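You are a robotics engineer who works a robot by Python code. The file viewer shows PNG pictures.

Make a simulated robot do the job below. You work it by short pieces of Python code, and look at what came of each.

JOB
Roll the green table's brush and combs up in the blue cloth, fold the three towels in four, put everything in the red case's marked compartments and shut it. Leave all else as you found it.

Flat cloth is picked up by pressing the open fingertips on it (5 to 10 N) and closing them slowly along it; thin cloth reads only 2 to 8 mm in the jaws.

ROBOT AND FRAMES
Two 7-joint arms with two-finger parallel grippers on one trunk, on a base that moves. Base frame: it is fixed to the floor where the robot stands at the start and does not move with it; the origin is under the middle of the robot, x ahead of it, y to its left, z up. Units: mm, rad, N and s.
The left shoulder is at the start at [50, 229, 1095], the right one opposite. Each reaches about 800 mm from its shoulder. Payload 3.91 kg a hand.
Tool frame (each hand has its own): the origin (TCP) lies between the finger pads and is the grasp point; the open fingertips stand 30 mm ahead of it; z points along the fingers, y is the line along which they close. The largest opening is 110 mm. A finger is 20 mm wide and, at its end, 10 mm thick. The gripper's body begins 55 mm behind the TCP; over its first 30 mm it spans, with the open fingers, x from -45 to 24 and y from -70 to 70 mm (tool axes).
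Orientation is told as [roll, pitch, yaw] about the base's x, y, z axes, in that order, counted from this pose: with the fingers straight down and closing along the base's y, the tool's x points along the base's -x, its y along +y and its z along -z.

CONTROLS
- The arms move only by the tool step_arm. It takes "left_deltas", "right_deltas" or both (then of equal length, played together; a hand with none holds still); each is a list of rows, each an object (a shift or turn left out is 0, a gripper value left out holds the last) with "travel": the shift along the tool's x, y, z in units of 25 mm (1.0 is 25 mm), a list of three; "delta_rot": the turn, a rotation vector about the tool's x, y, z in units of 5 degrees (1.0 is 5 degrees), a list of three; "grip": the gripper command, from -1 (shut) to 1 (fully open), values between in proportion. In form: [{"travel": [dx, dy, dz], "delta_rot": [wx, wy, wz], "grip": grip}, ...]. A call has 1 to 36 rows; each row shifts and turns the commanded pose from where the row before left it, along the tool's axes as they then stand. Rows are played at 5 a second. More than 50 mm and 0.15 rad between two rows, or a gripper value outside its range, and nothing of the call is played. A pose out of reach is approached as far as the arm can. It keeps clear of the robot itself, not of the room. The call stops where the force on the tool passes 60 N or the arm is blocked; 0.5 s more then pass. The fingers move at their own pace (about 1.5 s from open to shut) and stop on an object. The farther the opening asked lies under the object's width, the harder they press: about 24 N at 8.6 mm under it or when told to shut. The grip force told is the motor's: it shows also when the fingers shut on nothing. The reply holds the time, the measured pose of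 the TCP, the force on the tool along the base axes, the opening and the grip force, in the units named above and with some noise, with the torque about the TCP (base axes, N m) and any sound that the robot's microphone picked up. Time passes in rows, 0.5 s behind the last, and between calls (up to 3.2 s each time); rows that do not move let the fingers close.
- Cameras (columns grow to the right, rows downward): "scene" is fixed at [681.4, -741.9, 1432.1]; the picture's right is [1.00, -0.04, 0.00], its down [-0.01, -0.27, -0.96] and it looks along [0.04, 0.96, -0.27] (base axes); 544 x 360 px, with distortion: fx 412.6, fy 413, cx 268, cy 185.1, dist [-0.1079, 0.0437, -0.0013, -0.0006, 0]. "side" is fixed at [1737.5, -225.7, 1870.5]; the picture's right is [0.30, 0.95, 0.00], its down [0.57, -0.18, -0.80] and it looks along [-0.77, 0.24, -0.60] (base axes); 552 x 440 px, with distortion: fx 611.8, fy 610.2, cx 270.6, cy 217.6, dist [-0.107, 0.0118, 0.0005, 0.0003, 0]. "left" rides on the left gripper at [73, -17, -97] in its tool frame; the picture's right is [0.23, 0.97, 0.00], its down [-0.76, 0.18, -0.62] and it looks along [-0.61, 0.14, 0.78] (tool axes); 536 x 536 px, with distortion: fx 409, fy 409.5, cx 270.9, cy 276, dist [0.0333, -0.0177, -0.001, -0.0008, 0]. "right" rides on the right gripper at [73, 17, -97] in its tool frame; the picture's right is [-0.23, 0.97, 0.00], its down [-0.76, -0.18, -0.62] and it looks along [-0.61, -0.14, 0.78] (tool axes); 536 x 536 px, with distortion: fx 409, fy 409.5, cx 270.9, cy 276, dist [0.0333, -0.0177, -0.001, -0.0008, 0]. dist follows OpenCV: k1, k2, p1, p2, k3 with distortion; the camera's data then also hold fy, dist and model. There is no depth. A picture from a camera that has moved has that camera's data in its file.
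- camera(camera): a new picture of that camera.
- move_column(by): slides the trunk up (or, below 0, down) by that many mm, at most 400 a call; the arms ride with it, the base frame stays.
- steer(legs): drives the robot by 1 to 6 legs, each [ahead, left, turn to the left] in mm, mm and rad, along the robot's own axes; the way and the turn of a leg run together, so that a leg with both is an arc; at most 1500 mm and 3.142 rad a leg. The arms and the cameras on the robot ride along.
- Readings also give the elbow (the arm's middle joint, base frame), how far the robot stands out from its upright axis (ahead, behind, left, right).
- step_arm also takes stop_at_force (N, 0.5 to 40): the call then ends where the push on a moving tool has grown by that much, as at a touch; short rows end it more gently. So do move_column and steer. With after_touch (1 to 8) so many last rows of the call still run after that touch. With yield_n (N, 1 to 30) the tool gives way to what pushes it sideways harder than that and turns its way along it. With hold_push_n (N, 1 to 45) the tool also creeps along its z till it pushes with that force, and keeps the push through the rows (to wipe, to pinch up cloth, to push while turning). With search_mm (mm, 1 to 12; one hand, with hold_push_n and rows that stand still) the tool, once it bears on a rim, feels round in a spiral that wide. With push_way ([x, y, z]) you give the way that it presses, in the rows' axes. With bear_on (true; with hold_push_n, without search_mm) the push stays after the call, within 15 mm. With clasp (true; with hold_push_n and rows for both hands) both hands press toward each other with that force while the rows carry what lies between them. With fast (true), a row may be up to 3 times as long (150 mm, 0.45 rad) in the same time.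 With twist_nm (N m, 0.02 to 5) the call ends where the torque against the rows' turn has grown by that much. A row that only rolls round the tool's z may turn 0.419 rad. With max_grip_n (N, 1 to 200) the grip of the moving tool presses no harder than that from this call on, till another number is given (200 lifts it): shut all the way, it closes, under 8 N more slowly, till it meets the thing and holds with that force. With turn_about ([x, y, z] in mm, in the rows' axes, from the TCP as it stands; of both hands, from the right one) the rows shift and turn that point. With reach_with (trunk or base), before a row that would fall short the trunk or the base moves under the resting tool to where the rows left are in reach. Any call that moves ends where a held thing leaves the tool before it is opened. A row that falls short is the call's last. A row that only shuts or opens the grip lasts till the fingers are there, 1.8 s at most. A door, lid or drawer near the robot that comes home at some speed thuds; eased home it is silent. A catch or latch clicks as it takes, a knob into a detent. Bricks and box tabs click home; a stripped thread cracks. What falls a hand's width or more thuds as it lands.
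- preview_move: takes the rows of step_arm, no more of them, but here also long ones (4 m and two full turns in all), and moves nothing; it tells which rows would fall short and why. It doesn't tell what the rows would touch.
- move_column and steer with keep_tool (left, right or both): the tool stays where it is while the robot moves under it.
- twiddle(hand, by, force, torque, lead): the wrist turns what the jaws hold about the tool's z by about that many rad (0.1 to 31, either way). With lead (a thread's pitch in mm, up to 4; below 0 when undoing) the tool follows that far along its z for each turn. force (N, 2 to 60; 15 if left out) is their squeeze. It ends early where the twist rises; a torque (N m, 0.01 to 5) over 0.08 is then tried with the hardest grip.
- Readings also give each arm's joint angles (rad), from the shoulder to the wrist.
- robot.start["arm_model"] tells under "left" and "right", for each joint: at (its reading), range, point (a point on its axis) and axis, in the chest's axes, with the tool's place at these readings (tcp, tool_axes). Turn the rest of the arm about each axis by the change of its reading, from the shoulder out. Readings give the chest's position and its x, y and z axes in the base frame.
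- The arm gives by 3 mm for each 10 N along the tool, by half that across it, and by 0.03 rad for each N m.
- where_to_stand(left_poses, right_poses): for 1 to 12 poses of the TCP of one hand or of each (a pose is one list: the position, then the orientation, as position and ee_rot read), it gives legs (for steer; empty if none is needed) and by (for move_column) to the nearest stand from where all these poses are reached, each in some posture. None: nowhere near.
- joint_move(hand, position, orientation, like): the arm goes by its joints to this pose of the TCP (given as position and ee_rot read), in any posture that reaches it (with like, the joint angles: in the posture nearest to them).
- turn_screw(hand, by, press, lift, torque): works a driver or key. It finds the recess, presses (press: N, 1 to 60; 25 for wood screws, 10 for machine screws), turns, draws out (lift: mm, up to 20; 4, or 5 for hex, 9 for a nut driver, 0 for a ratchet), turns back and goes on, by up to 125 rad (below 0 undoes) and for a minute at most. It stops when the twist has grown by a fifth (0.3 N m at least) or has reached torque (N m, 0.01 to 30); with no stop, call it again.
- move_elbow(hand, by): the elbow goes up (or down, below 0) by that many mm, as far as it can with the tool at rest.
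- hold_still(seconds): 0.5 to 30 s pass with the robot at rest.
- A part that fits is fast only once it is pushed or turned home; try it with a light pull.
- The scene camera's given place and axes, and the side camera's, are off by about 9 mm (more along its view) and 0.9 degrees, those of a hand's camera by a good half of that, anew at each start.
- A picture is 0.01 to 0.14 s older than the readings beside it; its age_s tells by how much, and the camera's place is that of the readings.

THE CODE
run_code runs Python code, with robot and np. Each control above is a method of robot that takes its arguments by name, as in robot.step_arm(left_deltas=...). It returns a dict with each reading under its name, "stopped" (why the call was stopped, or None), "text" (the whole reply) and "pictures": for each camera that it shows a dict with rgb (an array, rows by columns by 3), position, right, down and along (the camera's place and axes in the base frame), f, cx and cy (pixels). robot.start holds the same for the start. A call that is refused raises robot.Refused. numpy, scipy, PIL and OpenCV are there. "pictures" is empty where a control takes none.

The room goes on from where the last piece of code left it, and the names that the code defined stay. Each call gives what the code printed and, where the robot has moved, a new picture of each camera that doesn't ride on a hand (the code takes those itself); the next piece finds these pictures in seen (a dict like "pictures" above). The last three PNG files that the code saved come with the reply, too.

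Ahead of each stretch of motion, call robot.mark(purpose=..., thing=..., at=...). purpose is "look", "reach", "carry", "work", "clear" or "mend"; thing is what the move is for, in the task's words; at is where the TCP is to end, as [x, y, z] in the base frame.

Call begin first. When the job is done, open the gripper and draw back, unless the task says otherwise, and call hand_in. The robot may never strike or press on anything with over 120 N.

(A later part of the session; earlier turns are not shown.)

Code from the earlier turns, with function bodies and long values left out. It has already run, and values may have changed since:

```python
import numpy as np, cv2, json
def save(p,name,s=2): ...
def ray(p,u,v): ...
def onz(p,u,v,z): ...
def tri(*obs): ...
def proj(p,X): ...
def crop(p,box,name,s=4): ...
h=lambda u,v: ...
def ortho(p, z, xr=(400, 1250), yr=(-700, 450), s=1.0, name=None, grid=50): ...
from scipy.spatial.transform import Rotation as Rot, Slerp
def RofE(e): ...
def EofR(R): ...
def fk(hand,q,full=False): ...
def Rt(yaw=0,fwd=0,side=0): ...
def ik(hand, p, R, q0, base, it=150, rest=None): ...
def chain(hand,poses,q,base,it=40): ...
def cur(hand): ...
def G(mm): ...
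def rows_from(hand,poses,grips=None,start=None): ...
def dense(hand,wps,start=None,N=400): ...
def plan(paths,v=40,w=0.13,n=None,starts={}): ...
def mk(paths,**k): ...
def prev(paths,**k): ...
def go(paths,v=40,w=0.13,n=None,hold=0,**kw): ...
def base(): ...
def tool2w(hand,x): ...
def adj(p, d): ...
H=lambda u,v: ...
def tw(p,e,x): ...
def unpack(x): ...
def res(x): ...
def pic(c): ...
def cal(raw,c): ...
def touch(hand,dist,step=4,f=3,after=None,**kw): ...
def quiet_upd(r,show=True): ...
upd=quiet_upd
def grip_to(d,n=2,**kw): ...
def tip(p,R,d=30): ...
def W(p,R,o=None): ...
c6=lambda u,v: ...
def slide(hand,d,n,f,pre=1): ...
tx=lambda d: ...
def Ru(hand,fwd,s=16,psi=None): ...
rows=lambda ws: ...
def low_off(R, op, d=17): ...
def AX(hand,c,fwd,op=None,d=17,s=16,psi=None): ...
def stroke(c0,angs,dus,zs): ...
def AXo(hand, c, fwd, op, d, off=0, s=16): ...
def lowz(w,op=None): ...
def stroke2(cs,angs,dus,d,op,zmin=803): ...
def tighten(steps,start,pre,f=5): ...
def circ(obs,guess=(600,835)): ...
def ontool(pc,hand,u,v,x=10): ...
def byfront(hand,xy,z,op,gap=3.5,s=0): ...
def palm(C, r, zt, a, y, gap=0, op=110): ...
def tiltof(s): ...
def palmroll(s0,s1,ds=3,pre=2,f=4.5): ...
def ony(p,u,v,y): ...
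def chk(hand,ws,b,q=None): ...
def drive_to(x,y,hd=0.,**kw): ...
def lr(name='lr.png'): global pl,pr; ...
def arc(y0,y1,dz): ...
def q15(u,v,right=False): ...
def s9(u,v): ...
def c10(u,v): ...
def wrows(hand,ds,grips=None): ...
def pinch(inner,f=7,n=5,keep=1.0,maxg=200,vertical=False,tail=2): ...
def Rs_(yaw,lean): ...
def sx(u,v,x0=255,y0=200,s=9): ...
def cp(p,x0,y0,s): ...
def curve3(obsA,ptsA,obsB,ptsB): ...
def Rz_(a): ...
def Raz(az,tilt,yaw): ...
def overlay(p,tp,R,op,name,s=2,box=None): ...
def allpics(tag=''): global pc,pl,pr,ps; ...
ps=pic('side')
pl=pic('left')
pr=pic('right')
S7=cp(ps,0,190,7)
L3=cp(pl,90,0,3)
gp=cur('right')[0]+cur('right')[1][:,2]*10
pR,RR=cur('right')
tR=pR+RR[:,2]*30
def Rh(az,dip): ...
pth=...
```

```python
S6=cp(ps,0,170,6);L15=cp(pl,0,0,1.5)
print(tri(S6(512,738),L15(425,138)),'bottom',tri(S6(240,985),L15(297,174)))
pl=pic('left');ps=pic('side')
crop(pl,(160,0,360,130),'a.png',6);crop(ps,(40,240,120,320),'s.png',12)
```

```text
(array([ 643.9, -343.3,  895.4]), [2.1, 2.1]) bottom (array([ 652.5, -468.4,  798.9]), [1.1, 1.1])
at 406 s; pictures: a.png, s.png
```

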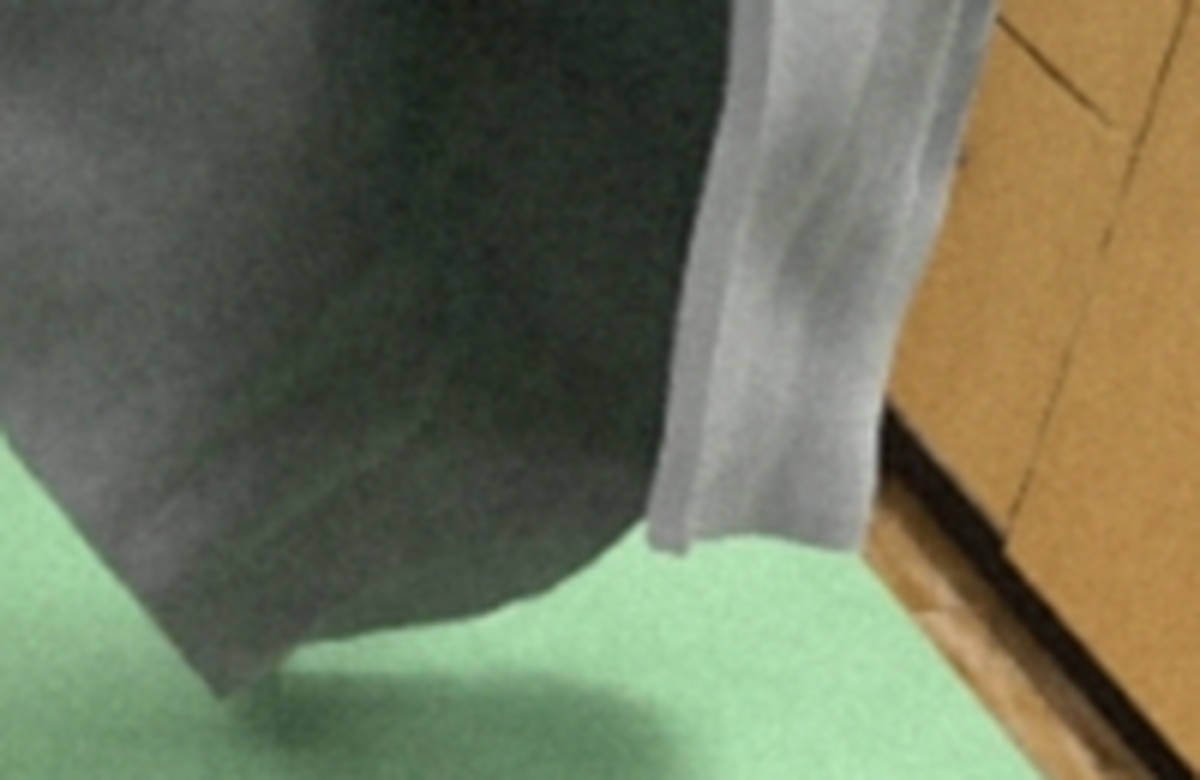

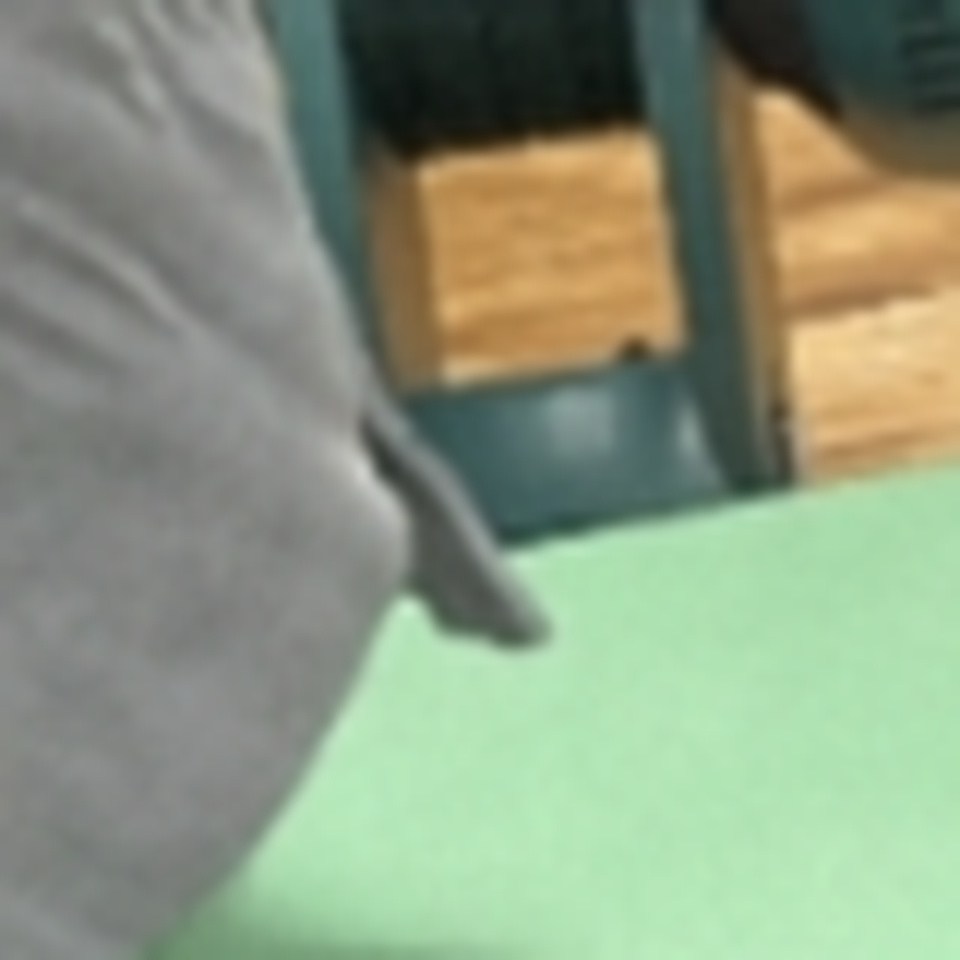

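```python
Bc=np.array([644,-343,895.]);Rl=Rh(-130,12);tl=Bc+Rl[:,2]*24+[0,0,17]
pth={'left':[W(tl-Rl[:,2]*58,Rl,40)]}
prev(pth,v=30)
go(pth,v=30,hold=1)
pl=pic('left');ps=pic('side')
save(pl,'a.png',2);crop(ps,(40,240,160,330),'s.png',10)
```

```text
6 rows: every row is in reach
t 407.5 stopped: None base [295.2, -225.0, -0.005] chest z 1096.3
  left [684.0, -294.9, 925.0] [ 0.3 77.7 50.1] F [1.4, -2.9, -2.6] open 39.8 grip 0.0 q [ 1.    0.29 -1.11  1.36 -0.83  1.4  -1.41]
  right [659.7, -432.9, 1240.8] [ 20.5 -11.3  25.7] F [-0.1, -0.3, -0.6] open 2.8 grip 24.0 q [ 2.17  0.89 -1.29  1.62 -0.83  1.89 -2.54]
  miss left [-0.2  0.1 -0.3]
at 407 s; pictures: scene, side, a.png, s.png
```

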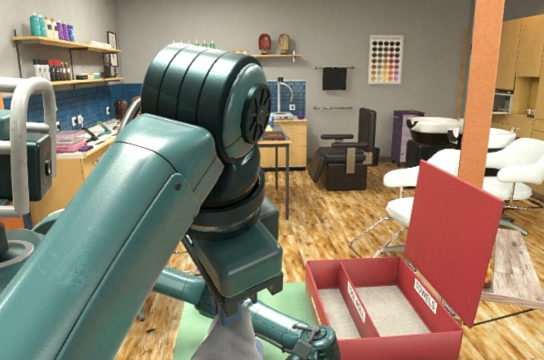

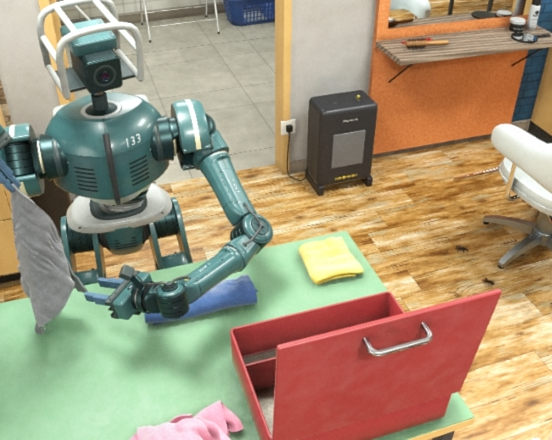

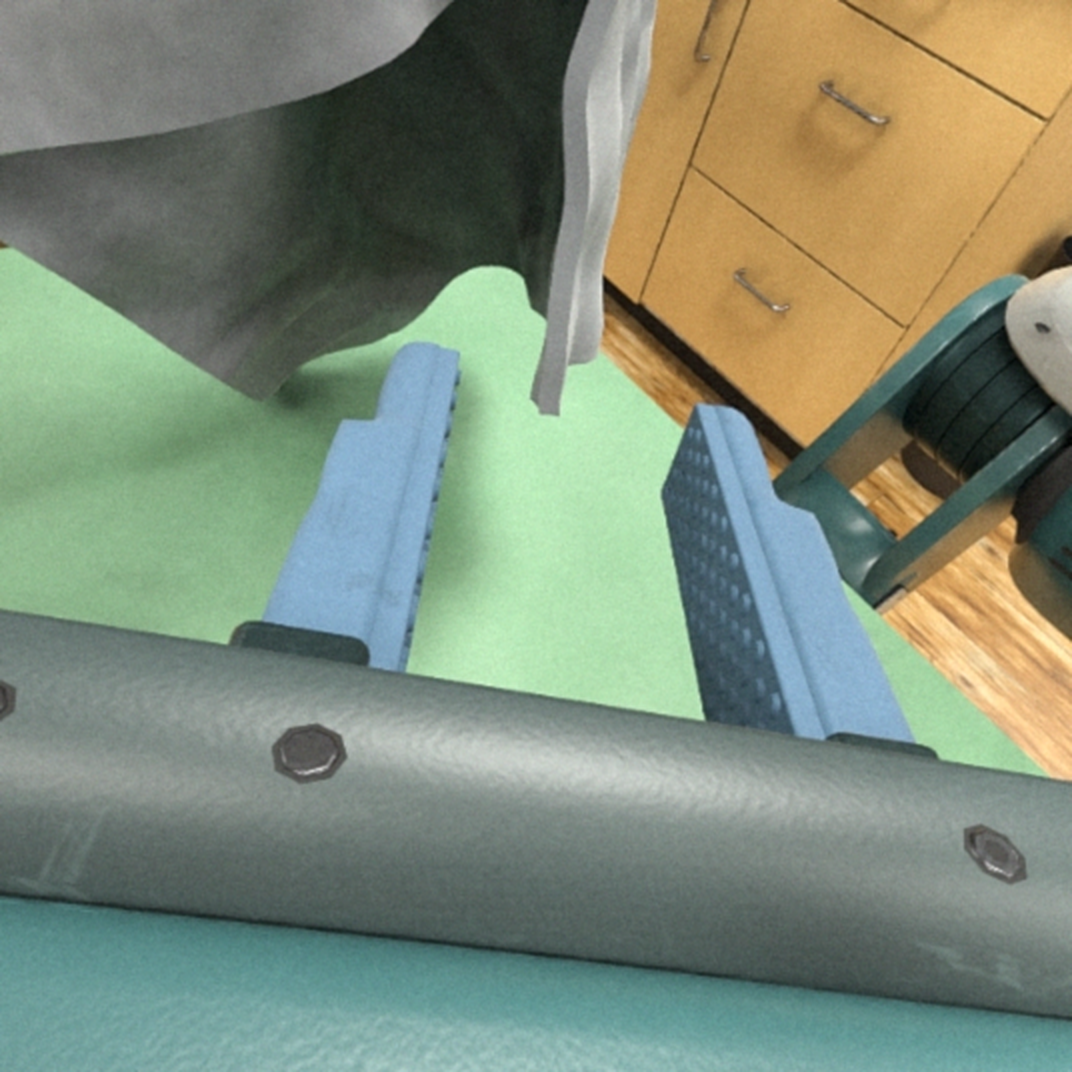

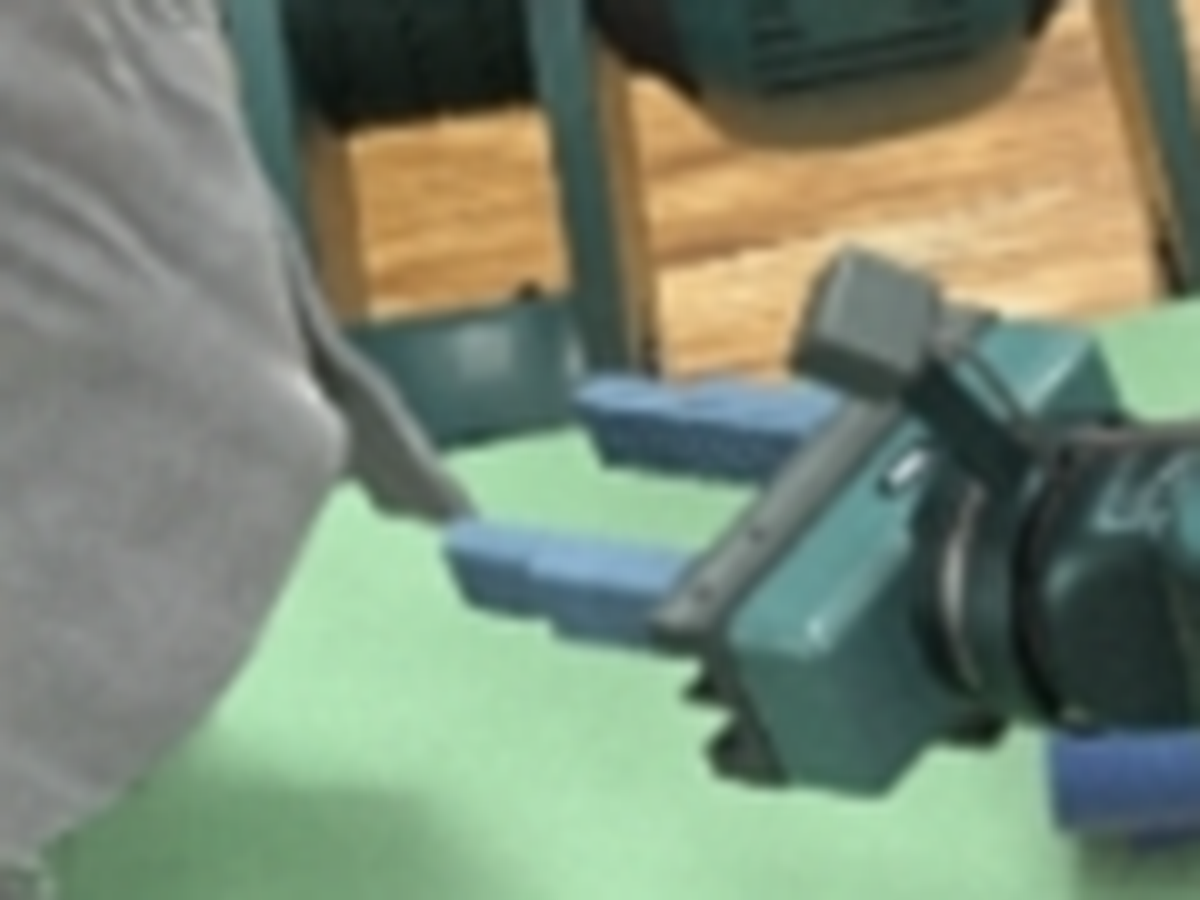

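```python
B2=tri(L15(425,138),cp(pl,0,0,2)(547,412),S6(512,738));print(B2)
Bc=B2[0];tl=Bc+Rl[:,2]*25+[0,0,16]
go({'left':[W(tl-Rl[:,2]*22,Rl,34),W(tl,Rl,24)]},v=22)
pl=pic('left');crop(pl,(130,100,430,370),'a0.png',3)
upd(robot.step_arm(left_deltas=[{'grip':-1},{}]))
pl=pic('left');crop(pl,(130,100,430,370),'a.png',3)
```

```text
(array([ 643.7, -342.7,  894.9]), [2.6, 1.5, 2.0])
t 408.7 stopped: None base [295.2, -225.0, -0.005] chest z 1096.3
  left [646.7, -338.7, 912.0] [ 0.4 78.2 50.4] F [1.6, -3.0, -2.6] open 23.8 grip 0.0 q [ 0.95  0.23 -1.16  1.44 -0.9   1.27 -1.37]
  right [659.7, -432.9, 1240.8] [ 20.5 -11.3  25.7] F [-0.1, -0.3, -0.5] open 2.8 grip 23.6 q [ 2.17  0.89 -1.29  1.62 -0.83  1.89 -2.54]
  miss left [-0.1  0.3  0.1]
t 409.8 stopped: None base [295.2, -225.0, -0.005] chest z 1096.3
  left [646.7, -338.8, 912.3] [ 0.4 78.2 50.5] F [1.7, -3.0, -2.7] open 3.1 grip 23.9 q [ 0.95  0.23 -1.16  1.44 -0.9   1.27 -1.37]
  right [659.7, -432.9, 1240.8] [ 20.5 -11.3  25.7] F [-0.2, -0.4, -0.7] open 2.8 grip 23.8 q [ 2.17  0.89 -1.29  1.62 -0.83  1.89 -2.54]
  extra {'left_mean force': [1.62, -3.03, -2.55], 'right_mean force': [-0.13, -0.39, -0.63]}
at 410 s; pictures: scene, side, a0.png, a.png
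```

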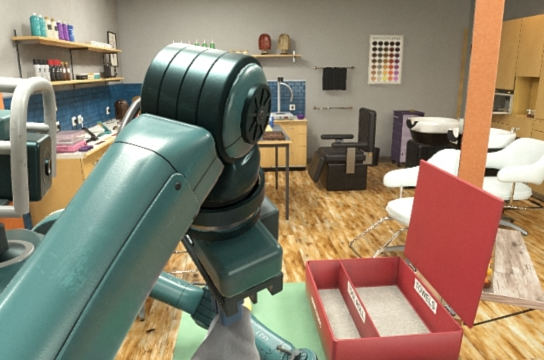

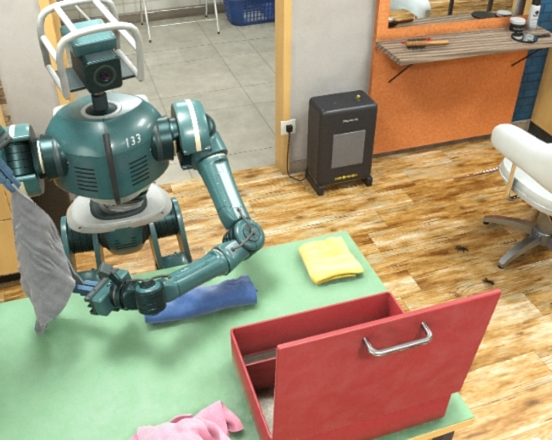

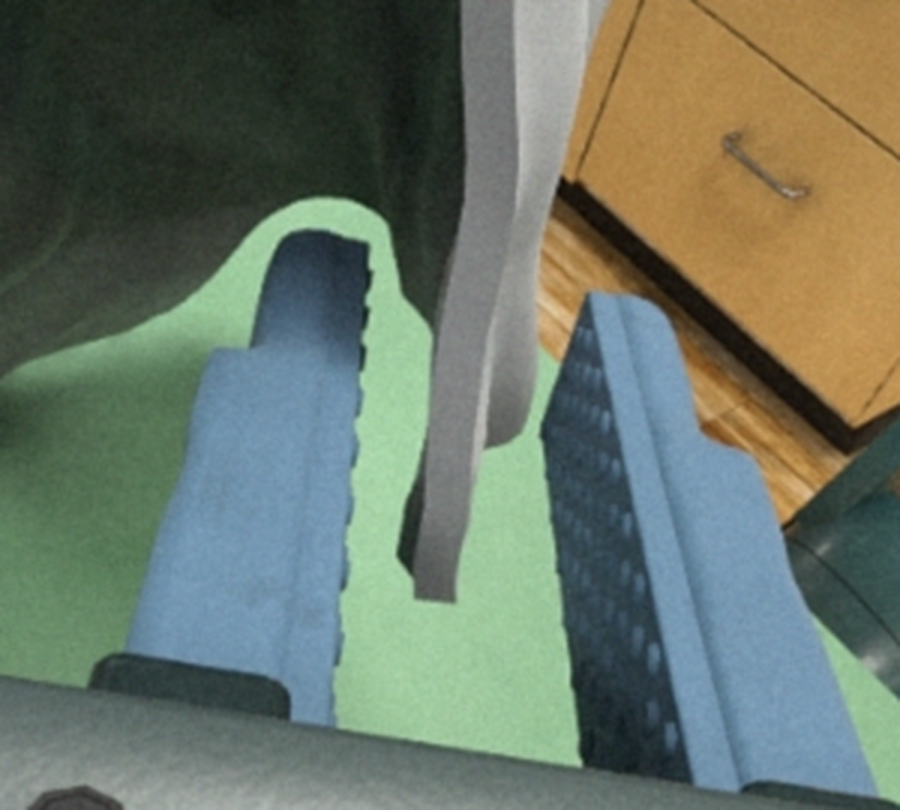

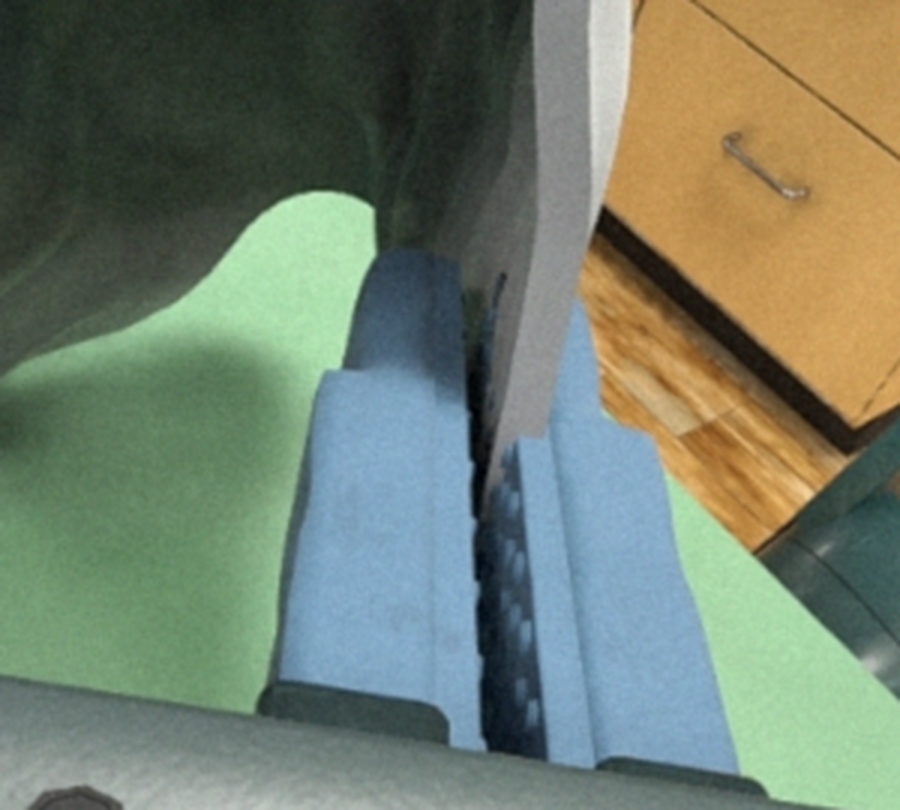

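```python
robot.mark(purpose='work',thing='grey towel, spread it between the hands',at=[700,-245,1155])
def tipof(hand): p,R=cur(hand);return p+R[:,2]*30
RR=cur('right')[1];print(tipof('right'),tipof('left'),np.linalg.norm(tipof('right')-tipof('left')))
Rf=Ru('right',0,5);sl=Slerp([0,1],Rot.from_matrix(np.array([RR,Rf])))
pth={'right':[W((672,-442,1197),sl(0.3).as_matrix()),W((688,-490,1165),sl(0.65).as_matrix()),W((700,-543,1128),Rf)],
     'left':[W((650,-302,937),Rh(-116,28)),W((680,-250,1015),Rh(-100,55)),W((700,-248,1126),Ru('left',0,5))]}
pl_=plan(pth,v=28,w=0.11)
print([round(np.linalg.norm((a[0]+a[1][:,2]*30)-(b[0]+b[1][:,2]*30))) for a,b in zip(pl_['left'][0],pl_['right'][0])])
prev(pth,v=28,w=0.11)
```

```text
[ 660.09154827 -421.04271572 1213.24548132] [ 627.84992363 -361.3187617   906.16974776] 314.4868505776151
[313, 311, 307, 304, 300, 296, 293, 290, 288, 287, 286, 284, 282, 281, 282, 283, 286, 289, 293, 295]
20 rows: every row is in reach
at 410 s; pictures: scene, side
```

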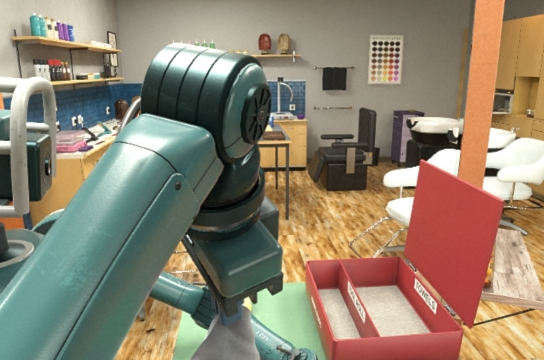

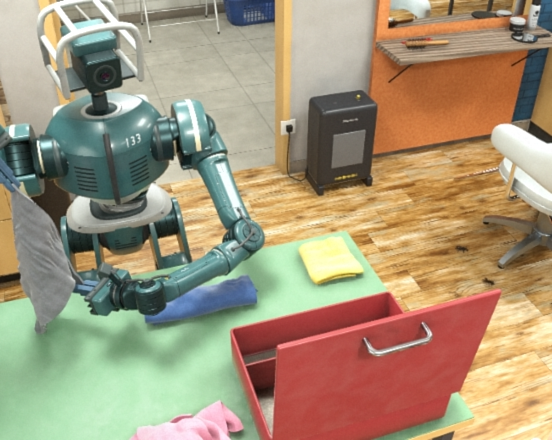

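```python
go(pth,v=28,w=0.11,hold=3)
allpics()
crop(ps,(0,170,230,400),'s.png',5)
```

```text
t 414.6 stopped: None base [295.2, -225.0, -0.005] chest z 1096.5
  left [700.3, -246.2, 1155.5] [ 0.1  4.9 90. ] F [0.2, -0.4, -0.8] open 3.1 grip 23.6 q [ 2.06  0.19 -1.4   1.41 -1.1   1.8  -0.23]
  right [701.1, -545.0, 1157.4] [  0.4   5.3 -89.7] F [0.0, -0.1, -0.3] open 2.8 grip 23.6 q [ 2.33  1.03 -1.76  1.64 -1.07  1.94 -0.88]
  extra {'left_mean force': [0.19, -0.4, -0.83], 'right_mean force': [-0.09, -0.09, -0.26]}
  miss right [ 1.1  0.6 -0.5]
  miss left [ 0.3 -0.8 -0.4]
at 417 s; pictures: scene, side, lr.png, fx.png, s.png
```

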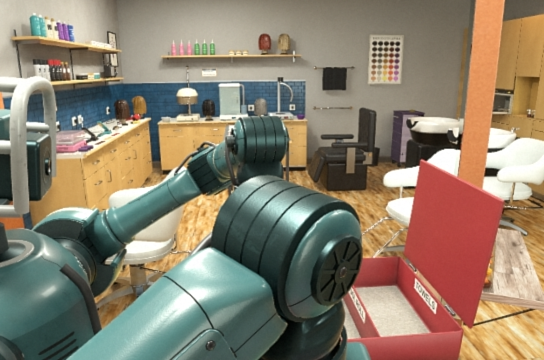

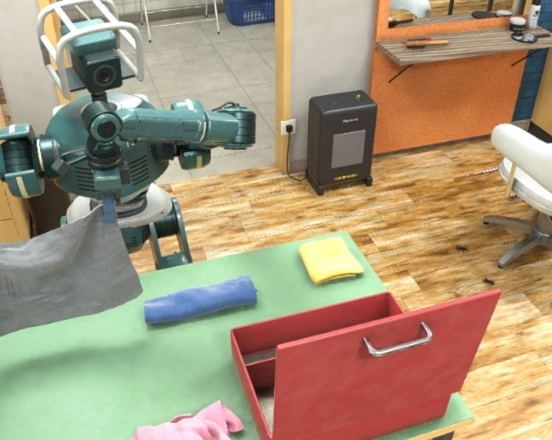

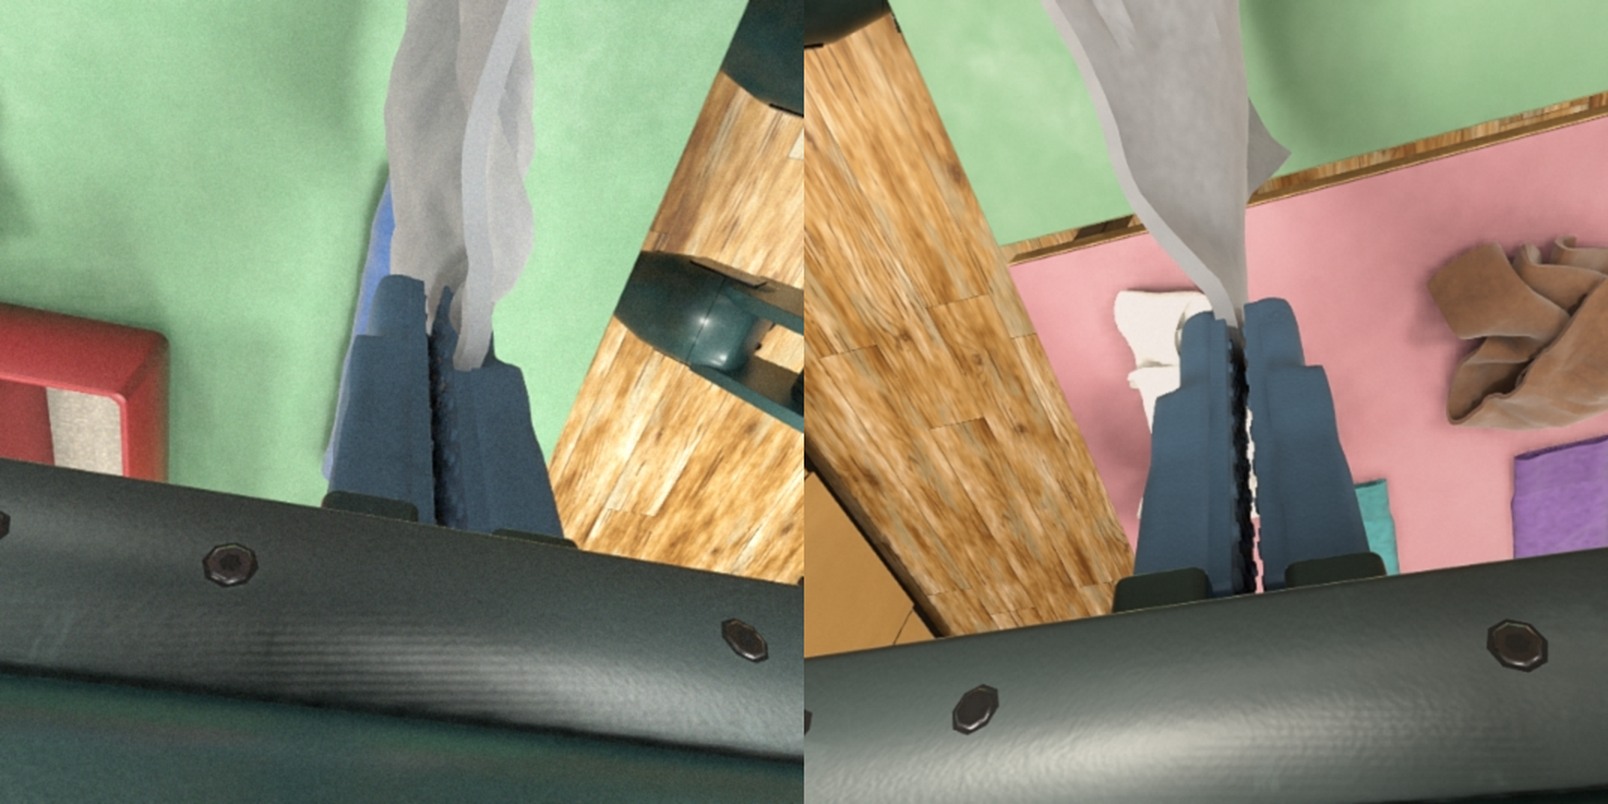

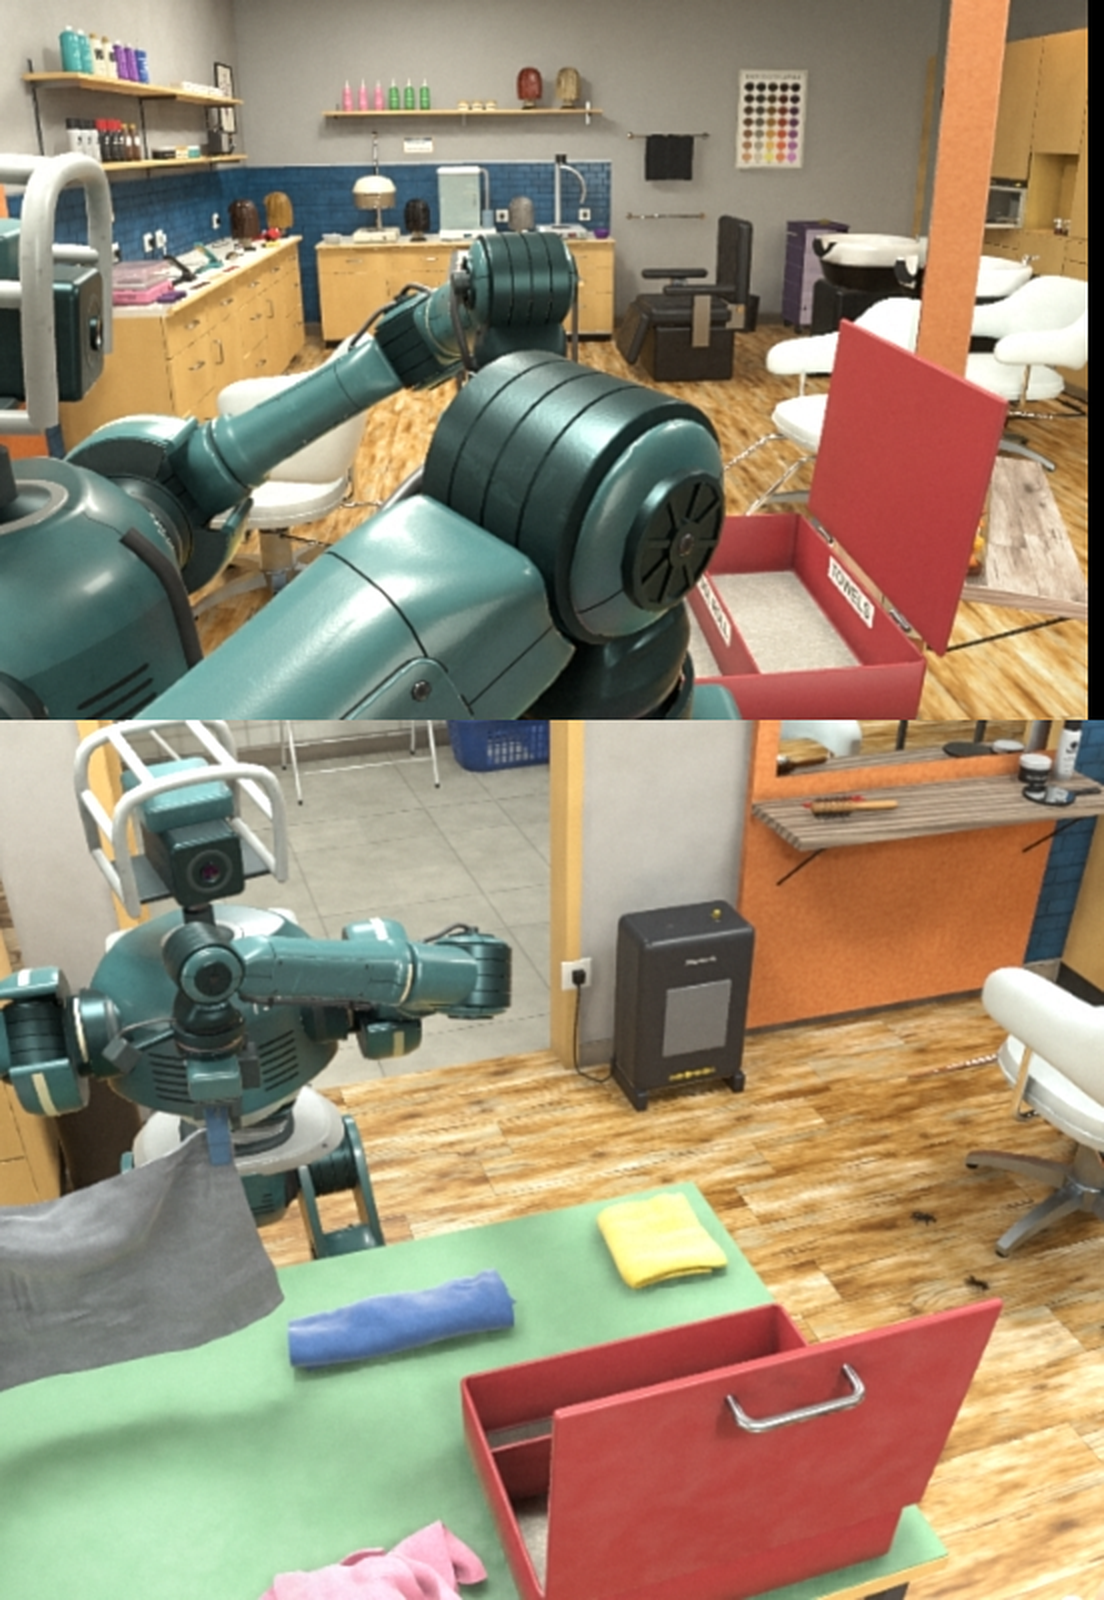

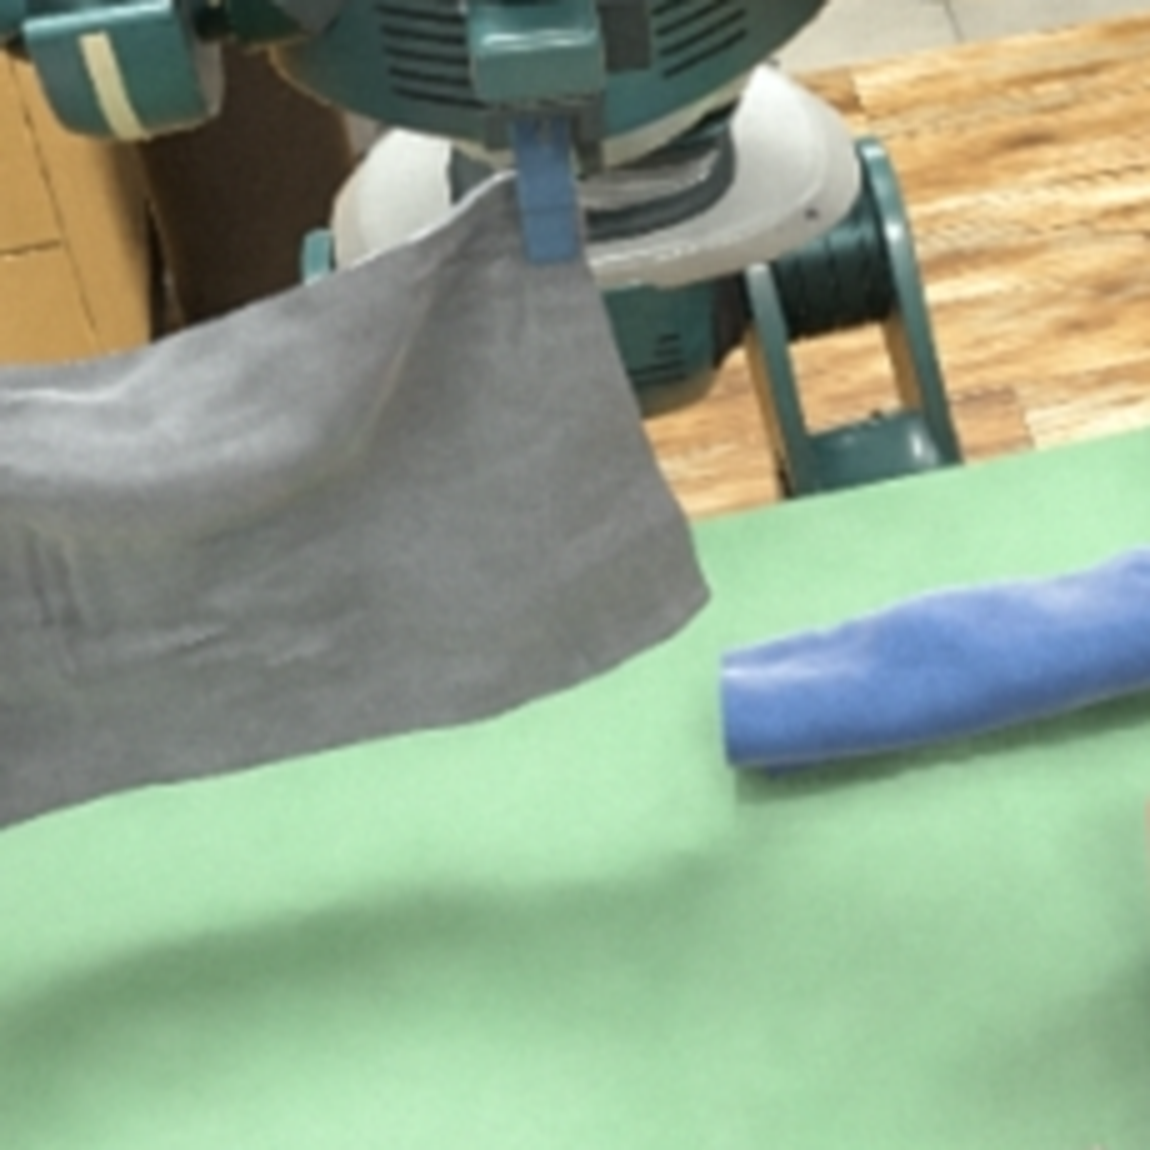

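```python
def onx(p,u,v,x):
    o,d=ray(p,u,v);return o+d*(x-o[0])/d[0]
S5=cp(ps,0,170,5);R15=lambda u,v:(pr,*q15(u,v,1))
for x in (680,700,720): print(x,[onx(*S5(u,v),x).round()[1:] for u,v in [(710,598),(490,715),(200,778),(0,828),(510,175),(575,175),(250,305),(100,362),(0,368)]])
for z in (850,870,890): print('C',onz(*R15(1290,152),z).round())
print('brown',[onz(*R15(u,v),z).round() for u,v,z in [(1428,285,815),(1480,243,815),(1450,418,810),(1560,238,820)]])
print('white',[onz(*R15(u,v),z).round() for u,v,z in [(1117,292,815),(1205,292,815)]],'gap',onz(*R15(1400,150),799).round(),onz(*R15(1400,172),799).round())
```

```text
680 [array([-215.,  901.]), array([-324.,  856.]), array([-456.,  854.]), array([-547.,  848.]), array([-264., 1151.]), array([-238., 1145.]), array([-376., 1110.]), array([-440., 1095.]), array([-479., 1102.])]
700 [array([-215.,  919.]), array([-322.,  876.]), array([-452.,  873.]), array([-541.,  868.]), array([-263., 1164.]), array([-238., 1159.]), array([-374., 1124.]), array([-436., 1110.]), array([-474., 1116.])]
720 [array([-216.,  937.]), array([-320.,  895.]), array([-447.,  893.]), array([-535.,  887.]), array([-262., 1178.]), array([-238., 1173.]), array([-371., 1139.]), array([-432., 1125.]), array([-469., 1131.])]
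C [ 735. -560.  850.]
C [ 734. -556.  870.]
C [ 733. -552.  890.]
brown [array([ 823., -681.,  815.]), array([ 860., -658.,  815.]), array([ 839., -810.,  810.]), array([ 913., -665.,  820.])]
white [array([ 594., -635.,  815.]), array([ 660., -650.,  815.])] gap [ 812. -586.  799.] [ 811. -600.  799.]
at 417 s; pictures: none, as the robot has not moved
```

```python
robot.mark(purpose='work',thing='grey towel, lay it down and first fold',at=[880,-232,955])
yl,yr=-232,-548
def both(pts,yl,yr,dz=3,s=5):
    return {'left':[W((x,yl,z),Ru('left',f,s)) for x,z,f in pts],'right':[W((x,yr,z+dz),Ru('right',f,s)) for x,z,f in pts]}
pth=both([(706,1085,-3),(738,1045,-8),(810,985,-4),(880,925,6)],yl,yr)
prev(pth,v=24)
go(pth,v=24,hold=2)
allpics()
crop(ps,(0,230,230,440),'s.png',5)
```

```text
13 rows: every row is in reach
t 419.6 stopped: None base [295.2, -225.0, -0.005] chest z 1096.1
  left [877.3, -229.1, 954.9] [-6.2  4.9 89.5] F [0.2, -0.1, -0.6] open 3.1 grip 23.9 q [ 1.69  0.09 -1.62  0.99 -1.48  1.47 -0.68]
  right [876.7, -550.4, 957.9] [  6.    4.8 -89.4] F [-0.2, -0.1, -0.2] open 2.8 grip 24.3 q [ 1.85  0.78 -1.9   1.21 -1.3   1.4  -1.19]
  extra {'left_mean force': [0.65, -0.21, -0.8], 'right_mean force': [-0.09, -0.2, -0.3]}
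  miss left [0.4 0.3 0.2]
  miss right [-0.2  0.2  0.2]
at 420 s; pictures: scene, side, lr.png, fx.png, s.png
```

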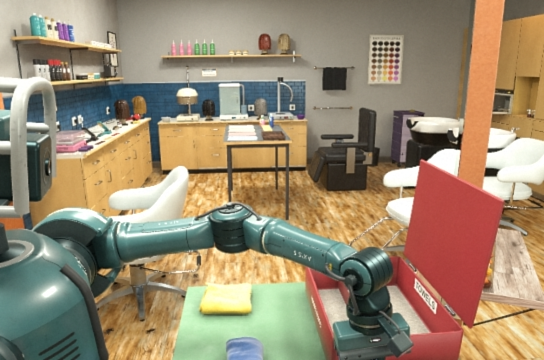

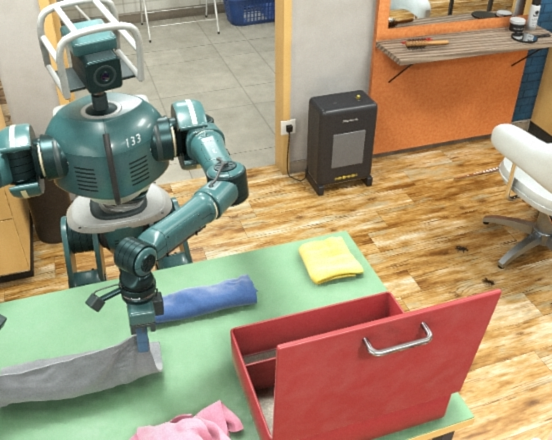

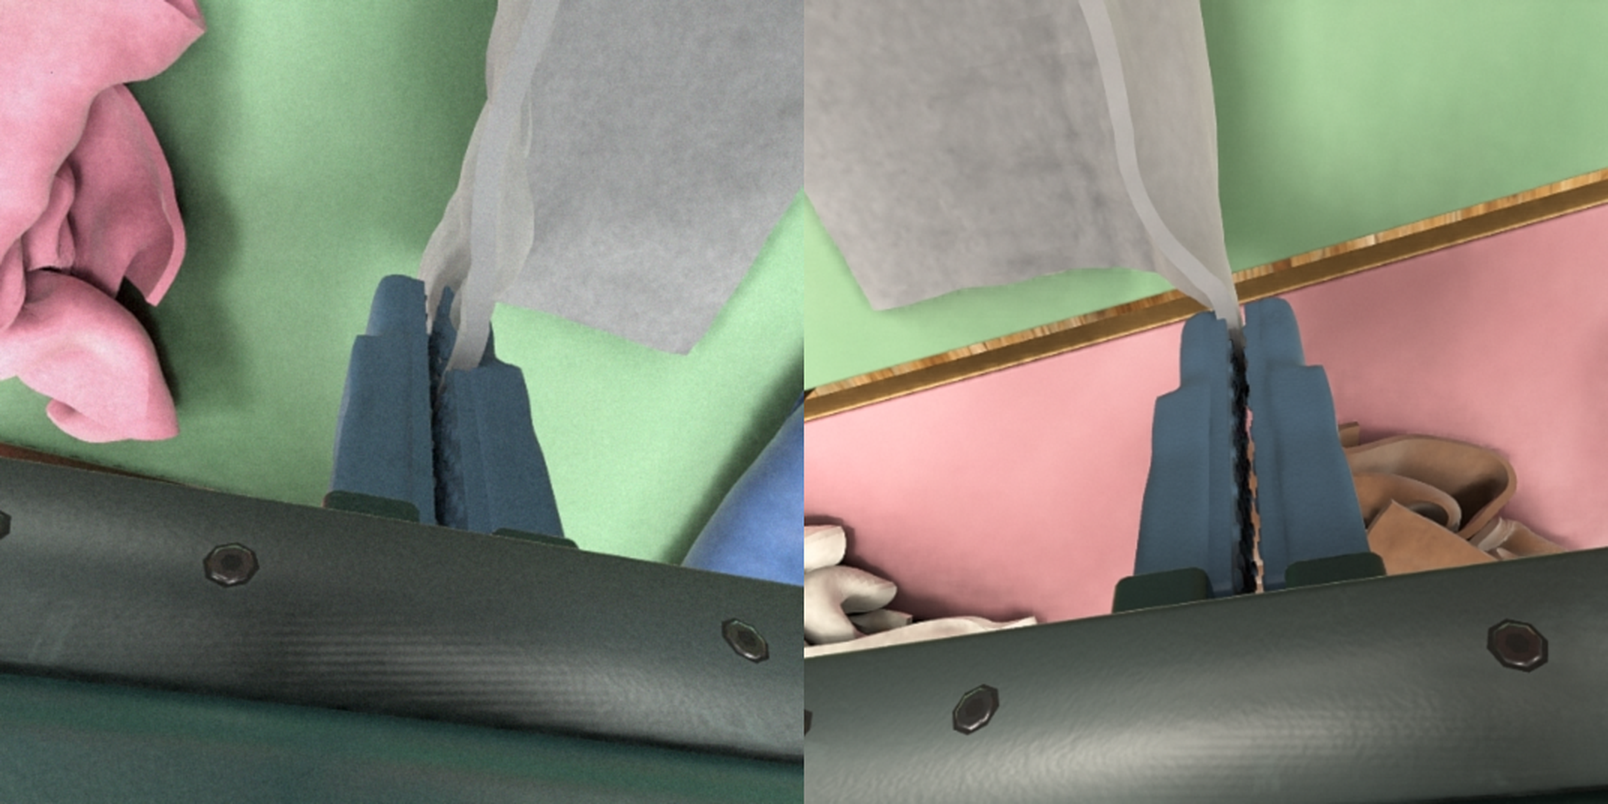

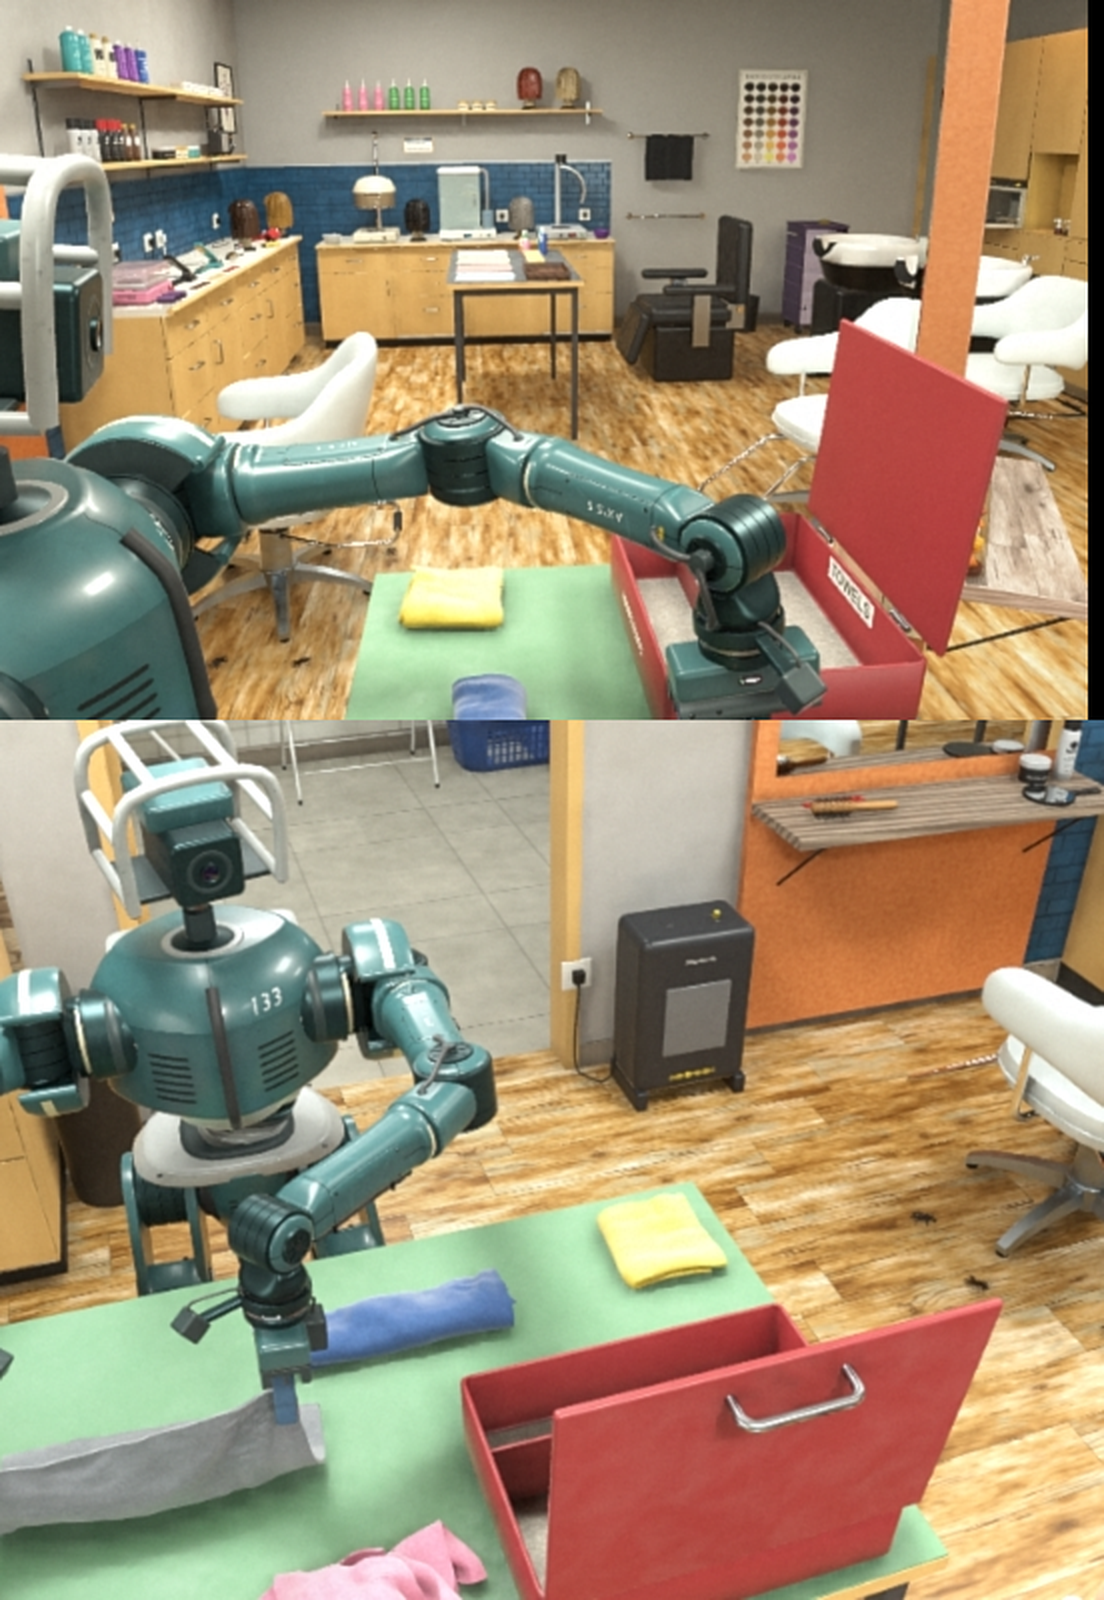

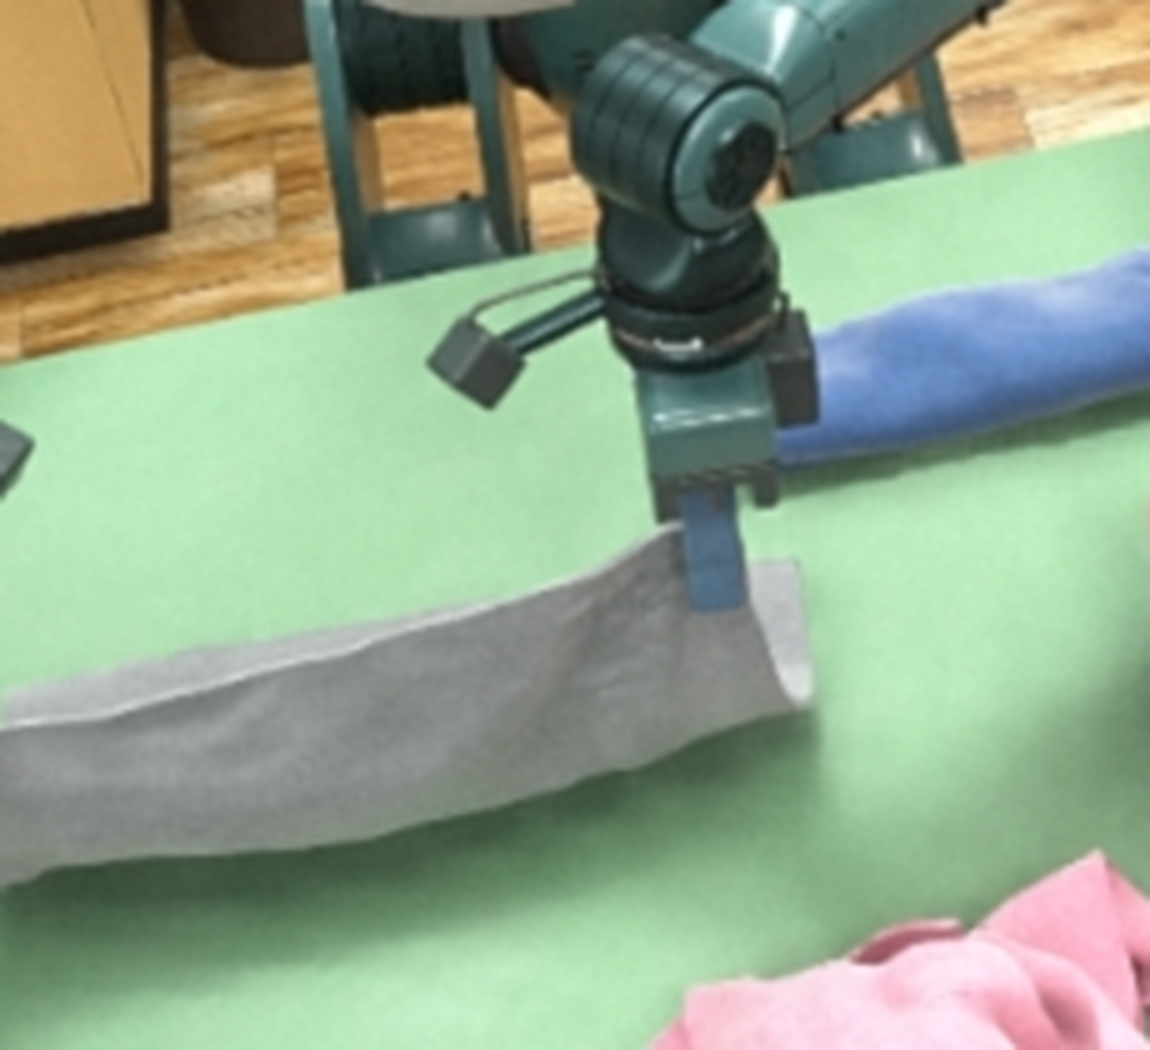

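```python
L15=cp(pl,0,0,1.5);S5=cp(ps,0,230,5)
print('D',tri(L15(687,353),S5(798,560)),onz(*L15(687,353),803).round(),onz(*L15(800,195),803).round(),onz(*L15(500,303),803).round())
print('C',onz(*R15(875,310),806).round(),onz(*R15(806,193),806).round(),onz(*R15(1100,268),808).round(),onz(*S5(8,690),803).round())
print([onz(*S5(u,v),803).round()[:2] for u,v in [(200,650),(400,618)]])
HL3=pl
```

```text
D (array([ 764. , -197.8,  809.5]), [2.1, 2.1]) [ 759. -194.  803.] [ 750. -265.  803.] [ 845. -194.  803.]
C [ 737. -555.  806.] [ 737. -507.  806.] [ 832. -560.  808.] [ 736. -554.  803.]
[array([ 736., -469.]), array([ 743., -379.])]
at 420 s; pictures: none, as the robot has not moved
```

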